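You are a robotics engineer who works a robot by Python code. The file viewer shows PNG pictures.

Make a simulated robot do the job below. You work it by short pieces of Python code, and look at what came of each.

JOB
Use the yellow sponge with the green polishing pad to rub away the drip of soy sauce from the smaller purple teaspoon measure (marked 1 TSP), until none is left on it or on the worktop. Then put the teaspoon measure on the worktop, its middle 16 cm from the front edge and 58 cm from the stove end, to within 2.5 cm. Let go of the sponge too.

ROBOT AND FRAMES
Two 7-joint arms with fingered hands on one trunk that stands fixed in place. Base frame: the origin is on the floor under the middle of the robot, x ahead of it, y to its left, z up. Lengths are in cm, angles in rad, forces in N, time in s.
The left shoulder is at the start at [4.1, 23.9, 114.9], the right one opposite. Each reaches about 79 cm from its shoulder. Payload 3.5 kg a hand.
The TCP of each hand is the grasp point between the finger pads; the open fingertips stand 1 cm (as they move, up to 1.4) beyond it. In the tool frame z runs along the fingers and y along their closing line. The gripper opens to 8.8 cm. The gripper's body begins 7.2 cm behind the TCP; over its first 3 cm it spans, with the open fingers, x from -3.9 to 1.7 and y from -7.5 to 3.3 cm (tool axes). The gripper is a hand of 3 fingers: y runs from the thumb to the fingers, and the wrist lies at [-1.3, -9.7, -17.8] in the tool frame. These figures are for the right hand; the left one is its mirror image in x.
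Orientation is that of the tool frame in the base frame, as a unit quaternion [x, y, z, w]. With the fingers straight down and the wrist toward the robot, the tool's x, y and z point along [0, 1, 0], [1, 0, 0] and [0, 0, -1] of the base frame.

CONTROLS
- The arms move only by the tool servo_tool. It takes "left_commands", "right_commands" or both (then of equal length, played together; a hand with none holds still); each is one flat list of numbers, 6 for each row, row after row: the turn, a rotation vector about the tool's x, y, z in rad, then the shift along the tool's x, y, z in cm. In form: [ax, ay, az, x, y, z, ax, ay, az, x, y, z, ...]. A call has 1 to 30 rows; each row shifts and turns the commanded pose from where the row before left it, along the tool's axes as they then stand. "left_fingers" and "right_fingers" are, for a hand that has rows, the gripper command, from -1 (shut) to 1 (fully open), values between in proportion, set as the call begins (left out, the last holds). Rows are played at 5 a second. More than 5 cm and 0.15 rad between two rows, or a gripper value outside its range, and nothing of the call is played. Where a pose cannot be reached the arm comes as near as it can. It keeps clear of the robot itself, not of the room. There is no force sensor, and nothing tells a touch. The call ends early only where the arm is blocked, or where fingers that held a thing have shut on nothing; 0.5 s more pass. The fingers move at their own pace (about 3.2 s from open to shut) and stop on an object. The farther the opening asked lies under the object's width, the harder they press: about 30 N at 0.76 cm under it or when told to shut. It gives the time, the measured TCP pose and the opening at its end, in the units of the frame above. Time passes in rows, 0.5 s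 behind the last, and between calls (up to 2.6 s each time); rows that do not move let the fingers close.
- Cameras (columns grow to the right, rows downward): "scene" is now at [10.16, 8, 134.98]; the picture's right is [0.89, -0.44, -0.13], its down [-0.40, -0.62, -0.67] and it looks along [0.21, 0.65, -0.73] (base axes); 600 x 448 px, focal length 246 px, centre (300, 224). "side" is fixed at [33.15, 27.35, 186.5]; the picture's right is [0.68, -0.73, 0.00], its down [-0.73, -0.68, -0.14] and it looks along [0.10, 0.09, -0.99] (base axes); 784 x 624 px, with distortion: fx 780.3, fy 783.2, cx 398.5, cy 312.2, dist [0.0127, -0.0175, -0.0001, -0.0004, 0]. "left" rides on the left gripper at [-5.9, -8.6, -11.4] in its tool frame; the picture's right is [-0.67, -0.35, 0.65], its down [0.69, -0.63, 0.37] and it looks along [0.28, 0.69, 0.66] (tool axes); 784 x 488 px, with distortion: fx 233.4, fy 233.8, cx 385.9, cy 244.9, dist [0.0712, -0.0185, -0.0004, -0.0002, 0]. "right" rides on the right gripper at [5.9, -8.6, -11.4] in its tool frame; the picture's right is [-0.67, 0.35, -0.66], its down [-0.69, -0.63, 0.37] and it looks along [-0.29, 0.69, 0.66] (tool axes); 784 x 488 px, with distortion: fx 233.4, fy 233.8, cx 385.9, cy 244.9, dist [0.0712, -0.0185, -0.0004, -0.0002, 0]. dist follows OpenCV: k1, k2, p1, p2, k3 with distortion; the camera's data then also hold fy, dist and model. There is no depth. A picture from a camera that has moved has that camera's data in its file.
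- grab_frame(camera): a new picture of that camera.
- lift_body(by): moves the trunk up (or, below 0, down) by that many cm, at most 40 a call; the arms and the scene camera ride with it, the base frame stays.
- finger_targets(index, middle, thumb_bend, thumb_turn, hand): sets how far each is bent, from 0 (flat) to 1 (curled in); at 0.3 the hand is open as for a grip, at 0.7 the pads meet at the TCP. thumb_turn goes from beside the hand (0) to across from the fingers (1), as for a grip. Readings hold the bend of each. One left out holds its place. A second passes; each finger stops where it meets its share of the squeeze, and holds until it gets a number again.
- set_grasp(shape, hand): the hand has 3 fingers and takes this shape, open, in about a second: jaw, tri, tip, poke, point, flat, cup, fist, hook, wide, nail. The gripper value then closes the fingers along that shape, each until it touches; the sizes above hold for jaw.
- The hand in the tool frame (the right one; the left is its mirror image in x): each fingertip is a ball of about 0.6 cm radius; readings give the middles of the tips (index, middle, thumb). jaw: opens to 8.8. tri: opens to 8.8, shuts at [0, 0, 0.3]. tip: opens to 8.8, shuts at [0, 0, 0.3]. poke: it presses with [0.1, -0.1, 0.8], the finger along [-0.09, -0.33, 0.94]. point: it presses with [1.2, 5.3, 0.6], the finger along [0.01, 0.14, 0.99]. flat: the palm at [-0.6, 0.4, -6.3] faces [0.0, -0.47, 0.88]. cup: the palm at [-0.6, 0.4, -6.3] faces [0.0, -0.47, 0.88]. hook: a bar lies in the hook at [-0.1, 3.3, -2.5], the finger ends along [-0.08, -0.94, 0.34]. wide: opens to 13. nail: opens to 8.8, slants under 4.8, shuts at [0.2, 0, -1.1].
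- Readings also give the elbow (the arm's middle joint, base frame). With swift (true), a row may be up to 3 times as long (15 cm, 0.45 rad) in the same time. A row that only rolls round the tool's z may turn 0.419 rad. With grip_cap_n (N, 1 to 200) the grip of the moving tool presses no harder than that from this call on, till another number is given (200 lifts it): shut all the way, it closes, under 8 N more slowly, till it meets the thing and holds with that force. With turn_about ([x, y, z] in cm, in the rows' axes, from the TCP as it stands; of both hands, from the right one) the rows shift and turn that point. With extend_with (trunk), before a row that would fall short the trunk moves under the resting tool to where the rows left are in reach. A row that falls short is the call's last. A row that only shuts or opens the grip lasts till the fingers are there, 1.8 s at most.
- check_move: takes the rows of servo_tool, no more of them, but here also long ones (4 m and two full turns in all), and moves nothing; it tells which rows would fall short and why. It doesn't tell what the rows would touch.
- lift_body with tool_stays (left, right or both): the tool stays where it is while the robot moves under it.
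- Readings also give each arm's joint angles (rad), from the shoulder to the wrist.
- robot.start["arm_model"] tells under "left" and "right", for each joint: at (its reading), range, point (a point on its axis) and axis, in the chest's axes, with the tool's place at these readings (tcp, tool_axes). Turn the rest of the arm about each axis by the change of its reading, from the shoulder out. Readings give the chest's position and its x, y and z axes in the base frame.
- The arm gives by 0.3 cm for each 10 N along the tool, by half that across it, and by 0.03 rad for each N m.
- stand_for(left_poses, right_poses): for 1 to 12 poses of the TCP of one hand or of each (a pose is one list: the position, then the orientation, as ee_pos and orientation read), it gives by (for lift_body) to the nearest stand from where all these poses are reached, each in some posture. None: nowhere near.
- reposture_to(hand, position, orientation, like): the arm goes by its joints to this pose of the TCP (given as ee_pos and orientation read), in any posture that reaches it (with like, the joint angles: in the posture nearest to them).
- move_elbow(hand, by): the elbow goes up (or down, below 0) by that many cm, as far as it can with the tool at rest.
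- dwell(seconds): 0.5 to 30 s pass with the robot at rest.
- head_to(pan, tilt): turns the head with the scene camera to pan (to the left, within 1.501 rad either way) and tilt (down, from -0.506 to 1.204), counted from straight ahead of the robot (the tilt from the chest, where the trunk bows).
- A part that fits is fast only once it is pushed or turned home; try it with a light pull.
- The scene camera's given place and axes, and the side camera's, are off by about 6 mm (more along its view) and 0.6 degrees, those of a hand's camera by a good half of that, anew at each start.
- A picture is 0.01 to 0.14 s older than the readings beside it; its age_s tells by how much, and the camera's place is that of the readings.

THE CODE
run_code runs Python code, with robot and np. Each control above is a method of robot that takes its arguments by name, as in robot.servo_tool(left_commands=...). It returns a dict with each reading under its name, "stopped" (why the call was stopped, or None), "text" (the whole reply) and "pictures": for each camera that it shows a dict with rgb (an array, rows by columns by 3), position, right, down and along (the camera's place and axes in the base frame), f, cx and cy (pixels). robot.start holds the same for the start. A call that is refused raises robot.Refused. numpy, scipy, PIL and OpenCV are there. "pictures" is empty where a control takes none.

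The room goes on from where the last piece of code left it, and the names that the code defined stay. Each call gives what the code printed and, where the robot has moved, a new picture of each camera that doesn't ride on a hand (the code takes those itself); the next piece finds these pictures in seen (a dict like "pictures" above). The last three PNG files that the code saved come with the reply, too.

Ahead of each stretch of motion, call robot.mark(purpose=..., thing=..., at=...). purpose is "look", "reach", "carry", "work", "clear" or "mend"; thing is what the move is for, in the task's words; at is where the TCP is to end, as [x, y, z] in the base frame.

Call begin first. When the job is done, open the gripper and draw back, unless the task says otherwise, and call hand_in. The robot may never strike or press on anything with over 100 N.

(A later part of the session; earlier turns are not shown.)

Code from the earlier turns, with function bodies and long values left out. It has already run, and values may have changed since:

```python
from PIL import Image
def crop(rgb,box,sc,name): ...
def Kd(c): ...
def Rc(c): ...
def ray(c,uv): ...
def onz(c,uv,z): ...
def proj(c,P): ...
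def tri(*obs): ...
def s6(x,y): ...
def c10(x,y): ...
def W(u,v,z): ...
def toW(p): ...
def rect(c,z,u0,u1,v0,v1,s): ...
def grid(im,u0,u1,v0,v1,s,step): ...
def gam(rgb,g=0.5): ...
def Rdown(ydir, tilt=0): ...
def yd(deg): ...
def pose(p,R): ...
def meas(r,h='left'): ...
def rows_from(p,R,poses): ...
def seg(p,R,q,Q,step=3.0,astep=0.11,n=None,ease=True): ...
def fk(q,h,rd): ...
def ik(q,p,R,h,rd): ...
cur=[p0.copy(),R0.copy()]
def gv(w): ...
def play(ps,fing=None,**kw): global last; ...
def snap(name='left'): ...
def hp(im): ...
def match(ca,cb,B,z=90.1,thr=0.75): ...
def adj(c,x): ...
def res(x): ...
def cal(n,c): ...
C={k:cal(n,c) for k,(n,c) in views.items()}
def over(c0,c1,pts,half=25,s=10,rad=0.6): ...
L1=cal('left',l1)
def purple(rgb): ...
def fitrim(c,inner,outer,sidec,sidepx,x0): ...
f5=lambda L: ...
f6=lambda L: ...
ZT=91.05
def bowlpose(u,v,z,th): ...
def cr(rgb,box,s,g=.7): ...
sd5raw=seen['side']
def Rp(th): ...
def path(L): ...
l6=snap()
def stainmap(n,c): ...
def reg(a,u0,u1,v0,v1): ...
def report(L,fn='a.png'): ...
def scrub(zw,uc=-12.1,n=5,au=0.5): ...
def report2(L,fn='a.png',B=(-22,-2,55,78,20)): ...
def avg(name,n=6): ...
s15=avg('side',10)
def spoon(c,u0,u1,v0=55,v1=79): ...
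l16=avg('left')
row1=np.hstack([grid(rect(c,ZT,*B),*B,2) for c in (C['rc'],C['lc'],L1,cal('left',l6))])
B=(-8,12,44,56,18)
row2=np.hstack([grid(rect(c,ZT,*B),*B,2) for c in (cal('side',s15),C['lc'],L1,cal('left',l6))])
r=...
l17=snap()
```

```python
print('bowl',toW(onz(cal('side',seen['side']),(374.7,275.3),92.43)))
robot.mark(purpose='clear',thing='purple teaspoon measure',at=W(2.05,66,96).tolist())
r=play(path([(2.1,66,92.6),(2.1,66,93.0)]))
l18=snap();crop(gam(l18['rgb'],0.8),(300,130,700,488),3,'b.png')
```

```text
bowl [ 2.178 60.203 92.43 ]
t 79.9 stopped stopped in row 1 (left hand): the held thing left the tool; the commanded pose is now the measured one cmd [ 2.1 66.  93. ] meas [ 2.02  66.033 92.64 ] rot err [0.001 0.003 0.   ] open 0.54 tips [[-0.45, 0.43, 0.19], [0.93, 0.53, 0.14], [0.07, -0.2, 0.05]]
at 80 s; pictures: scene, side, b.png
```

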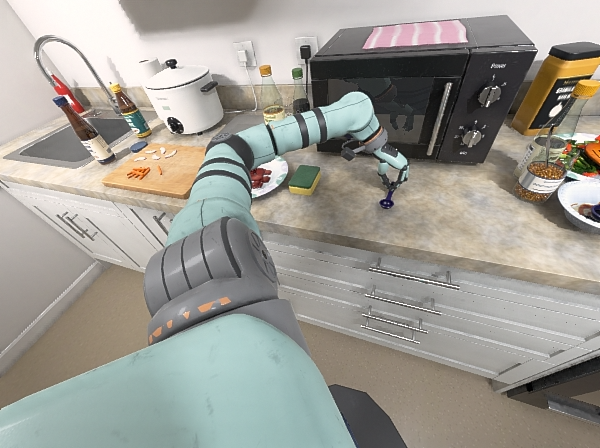

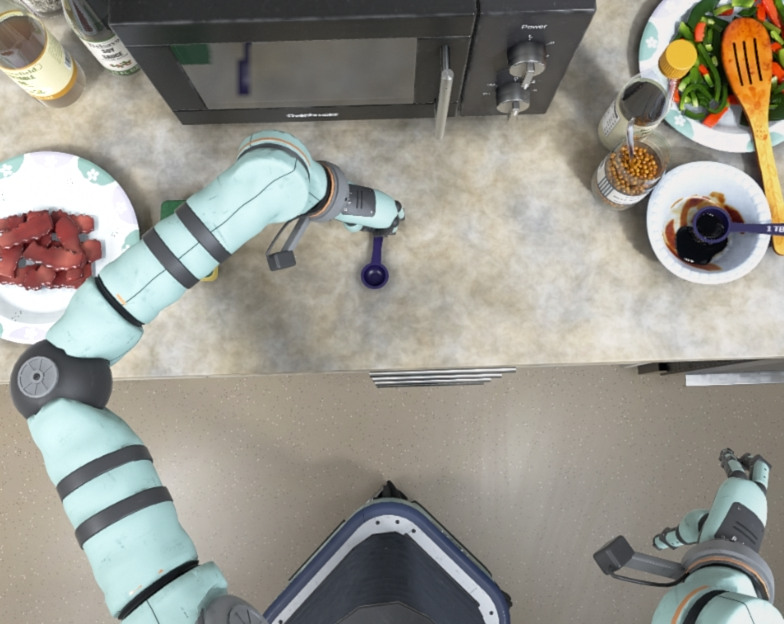

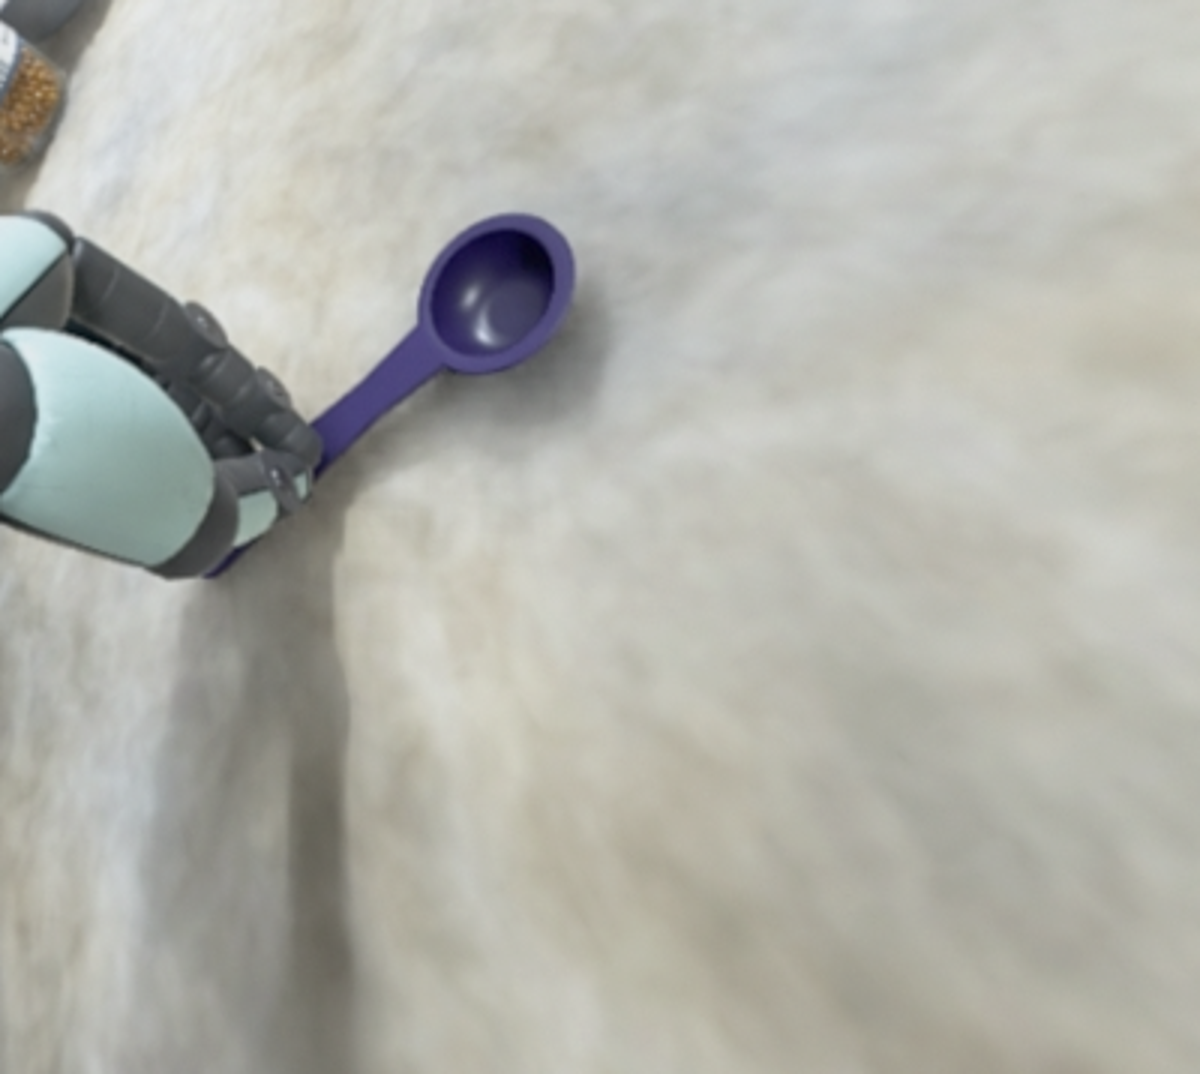

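```python
cur[0],cur[1]=meas(last)
L=[(2.02,66,93.6),(2.02,66,95),(1.8,65.5,97),(1.2,64.3,99.4),(0.3,62.5,101.7),(-0.9,60.3,103.7),(-2.2,58,105.3),(-3.3,56,106.4),(-4,54.7,107),(-4.3,54.2,107.2)]
robot.mark(purpose='clear',thing='purple teaspoon measure',at=W(*L[-1]).tolist())
r=play(path(L),1)
s19=avg('side',8);l19=avg('left',3)
o,mid=spoon(s19,-3,9);print(o,mid,'from front',mid[1]-48.85,'from stove end',60.1-mid[0])
report2([('side',sd5raw),('side',s19)],B=(-28,10,54,79,20))
crop(s19['rgb'],(130,130,430,330),4,'b.png')
crop(l19['rgb'],(0,0,784,488),2,'c.png')
```

```text
t 82.4 stopped None cmd [ -4.3  54.2 107.2] meas [ -4.26   54.235 107.17 ] rot err [-0.004 -0.002 -0.002] open 8.25 tips [[-0.55, 4.85, 0.29], [0.94, 4.97, 0.44], [-0.06, -5.08, 0.12]]
[[ 2.175 58.65 ]
 [ 3.425 70.2  ]] [ 2.8   64.425] from front 15.574999999999996 from stove end 57.300000000000004
at 82 s; pictures: scene, side, a.png, b.png, c.png
```

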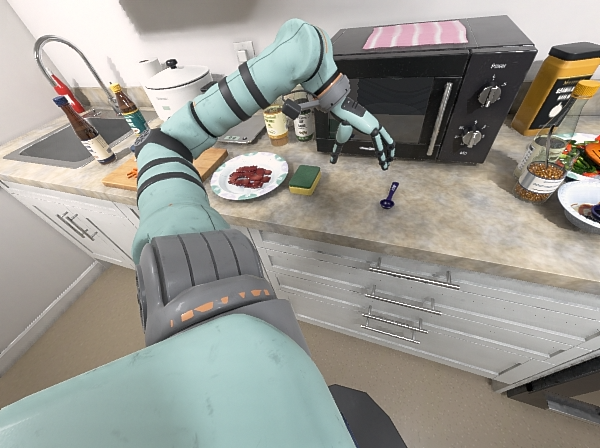

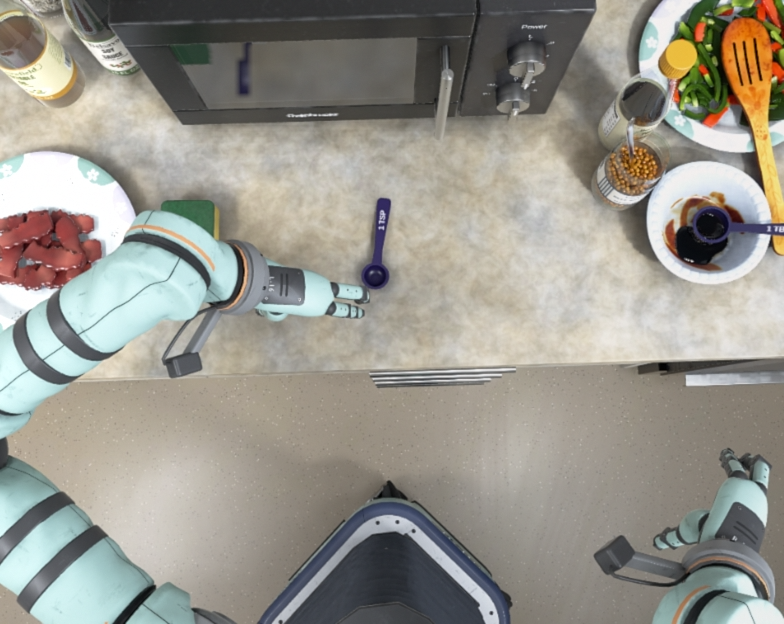

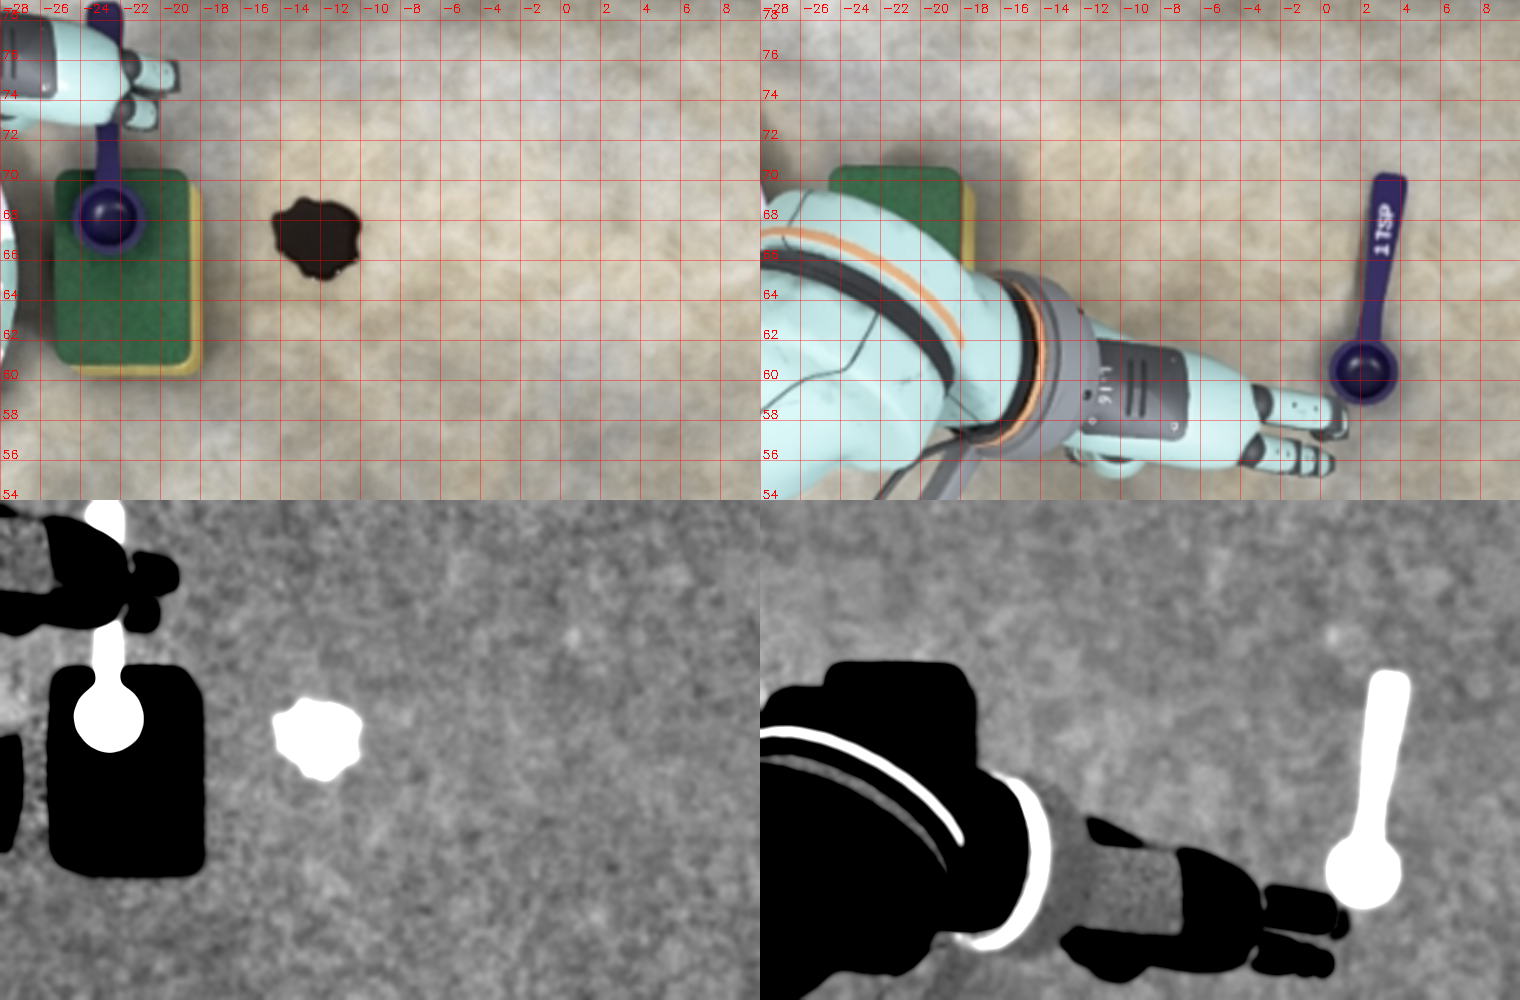

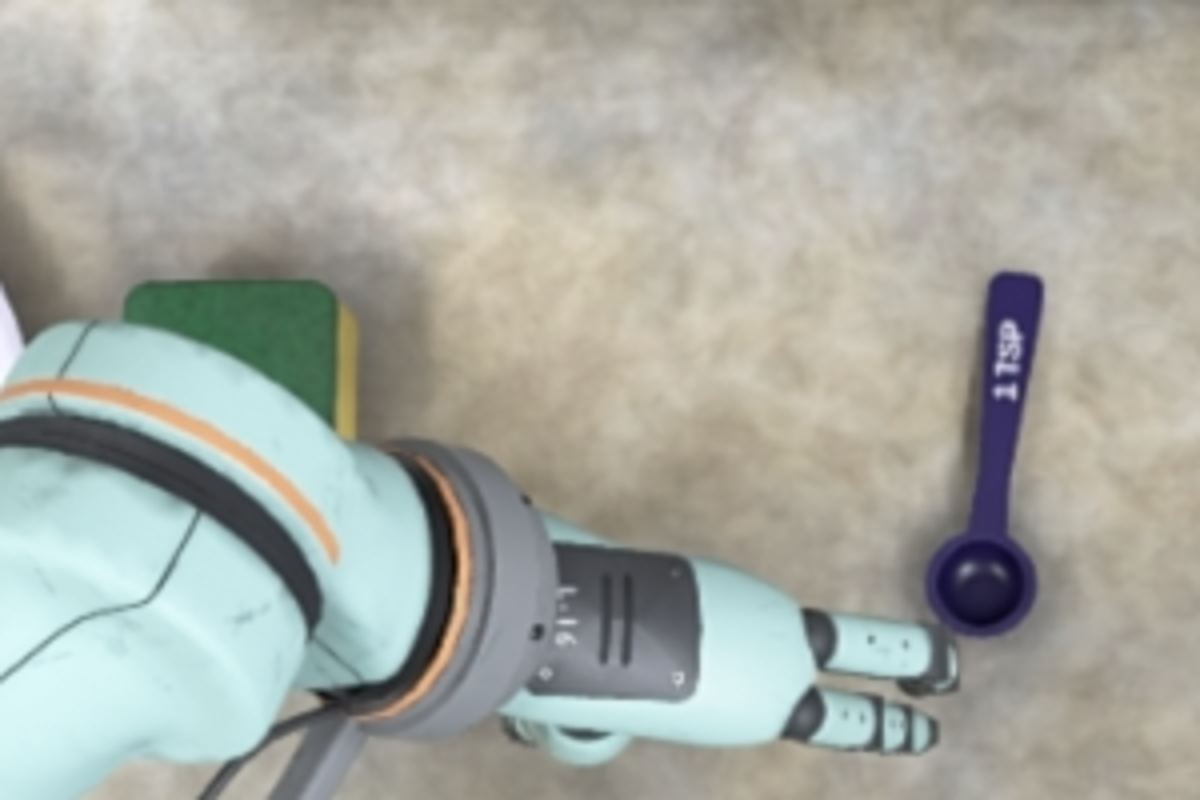

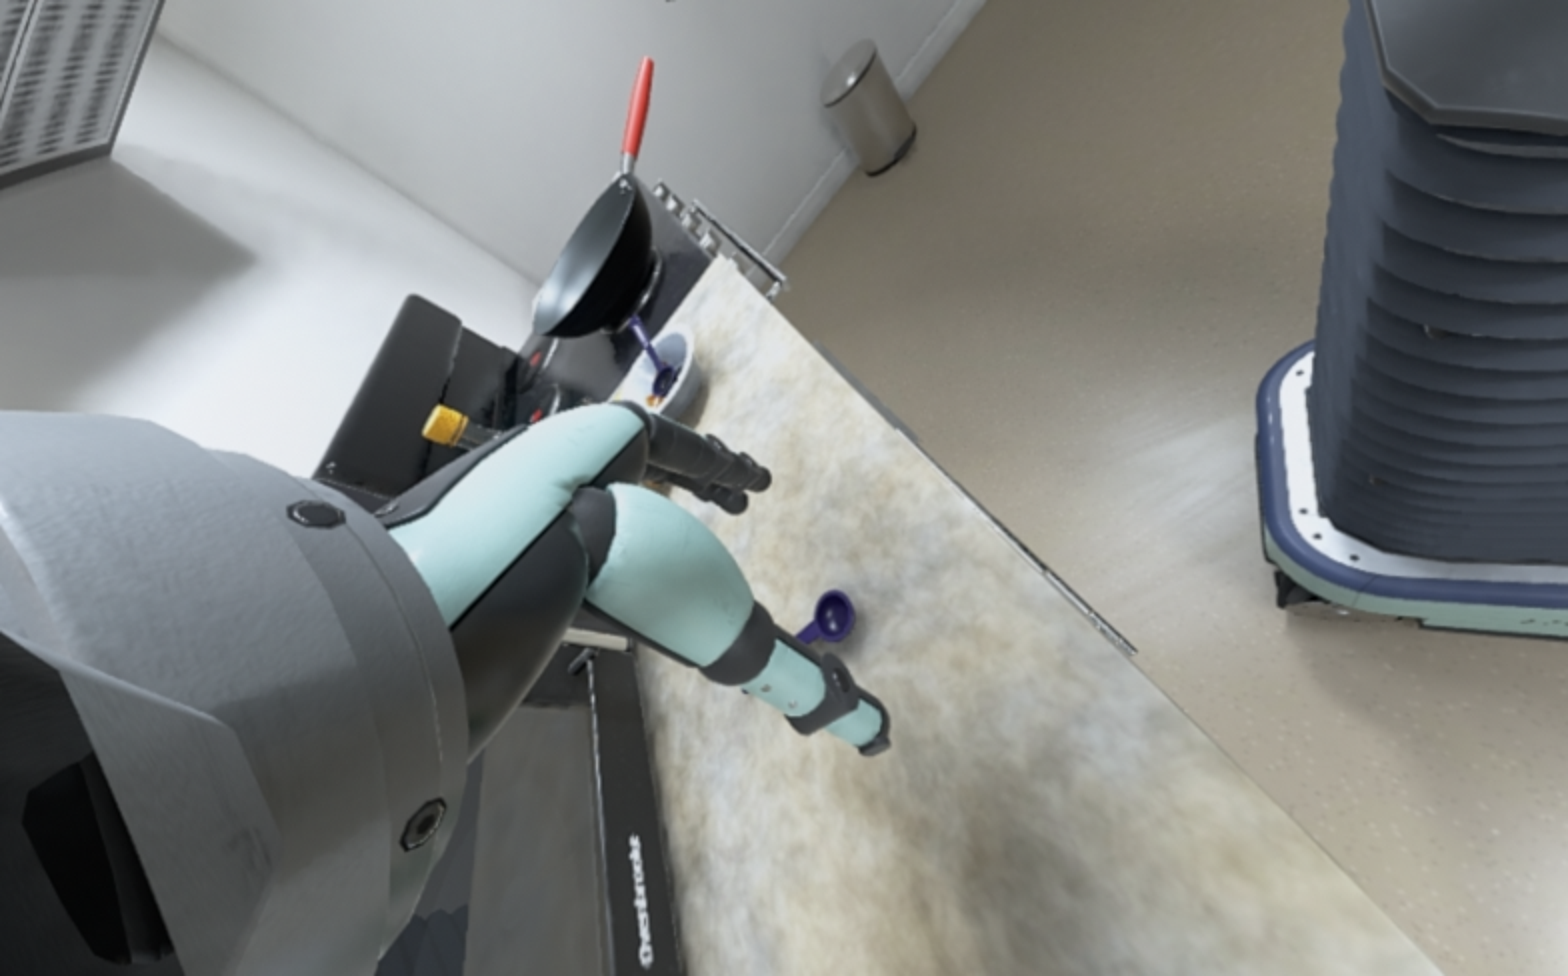

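Request:
hand_in()

```text
Handed in.
```

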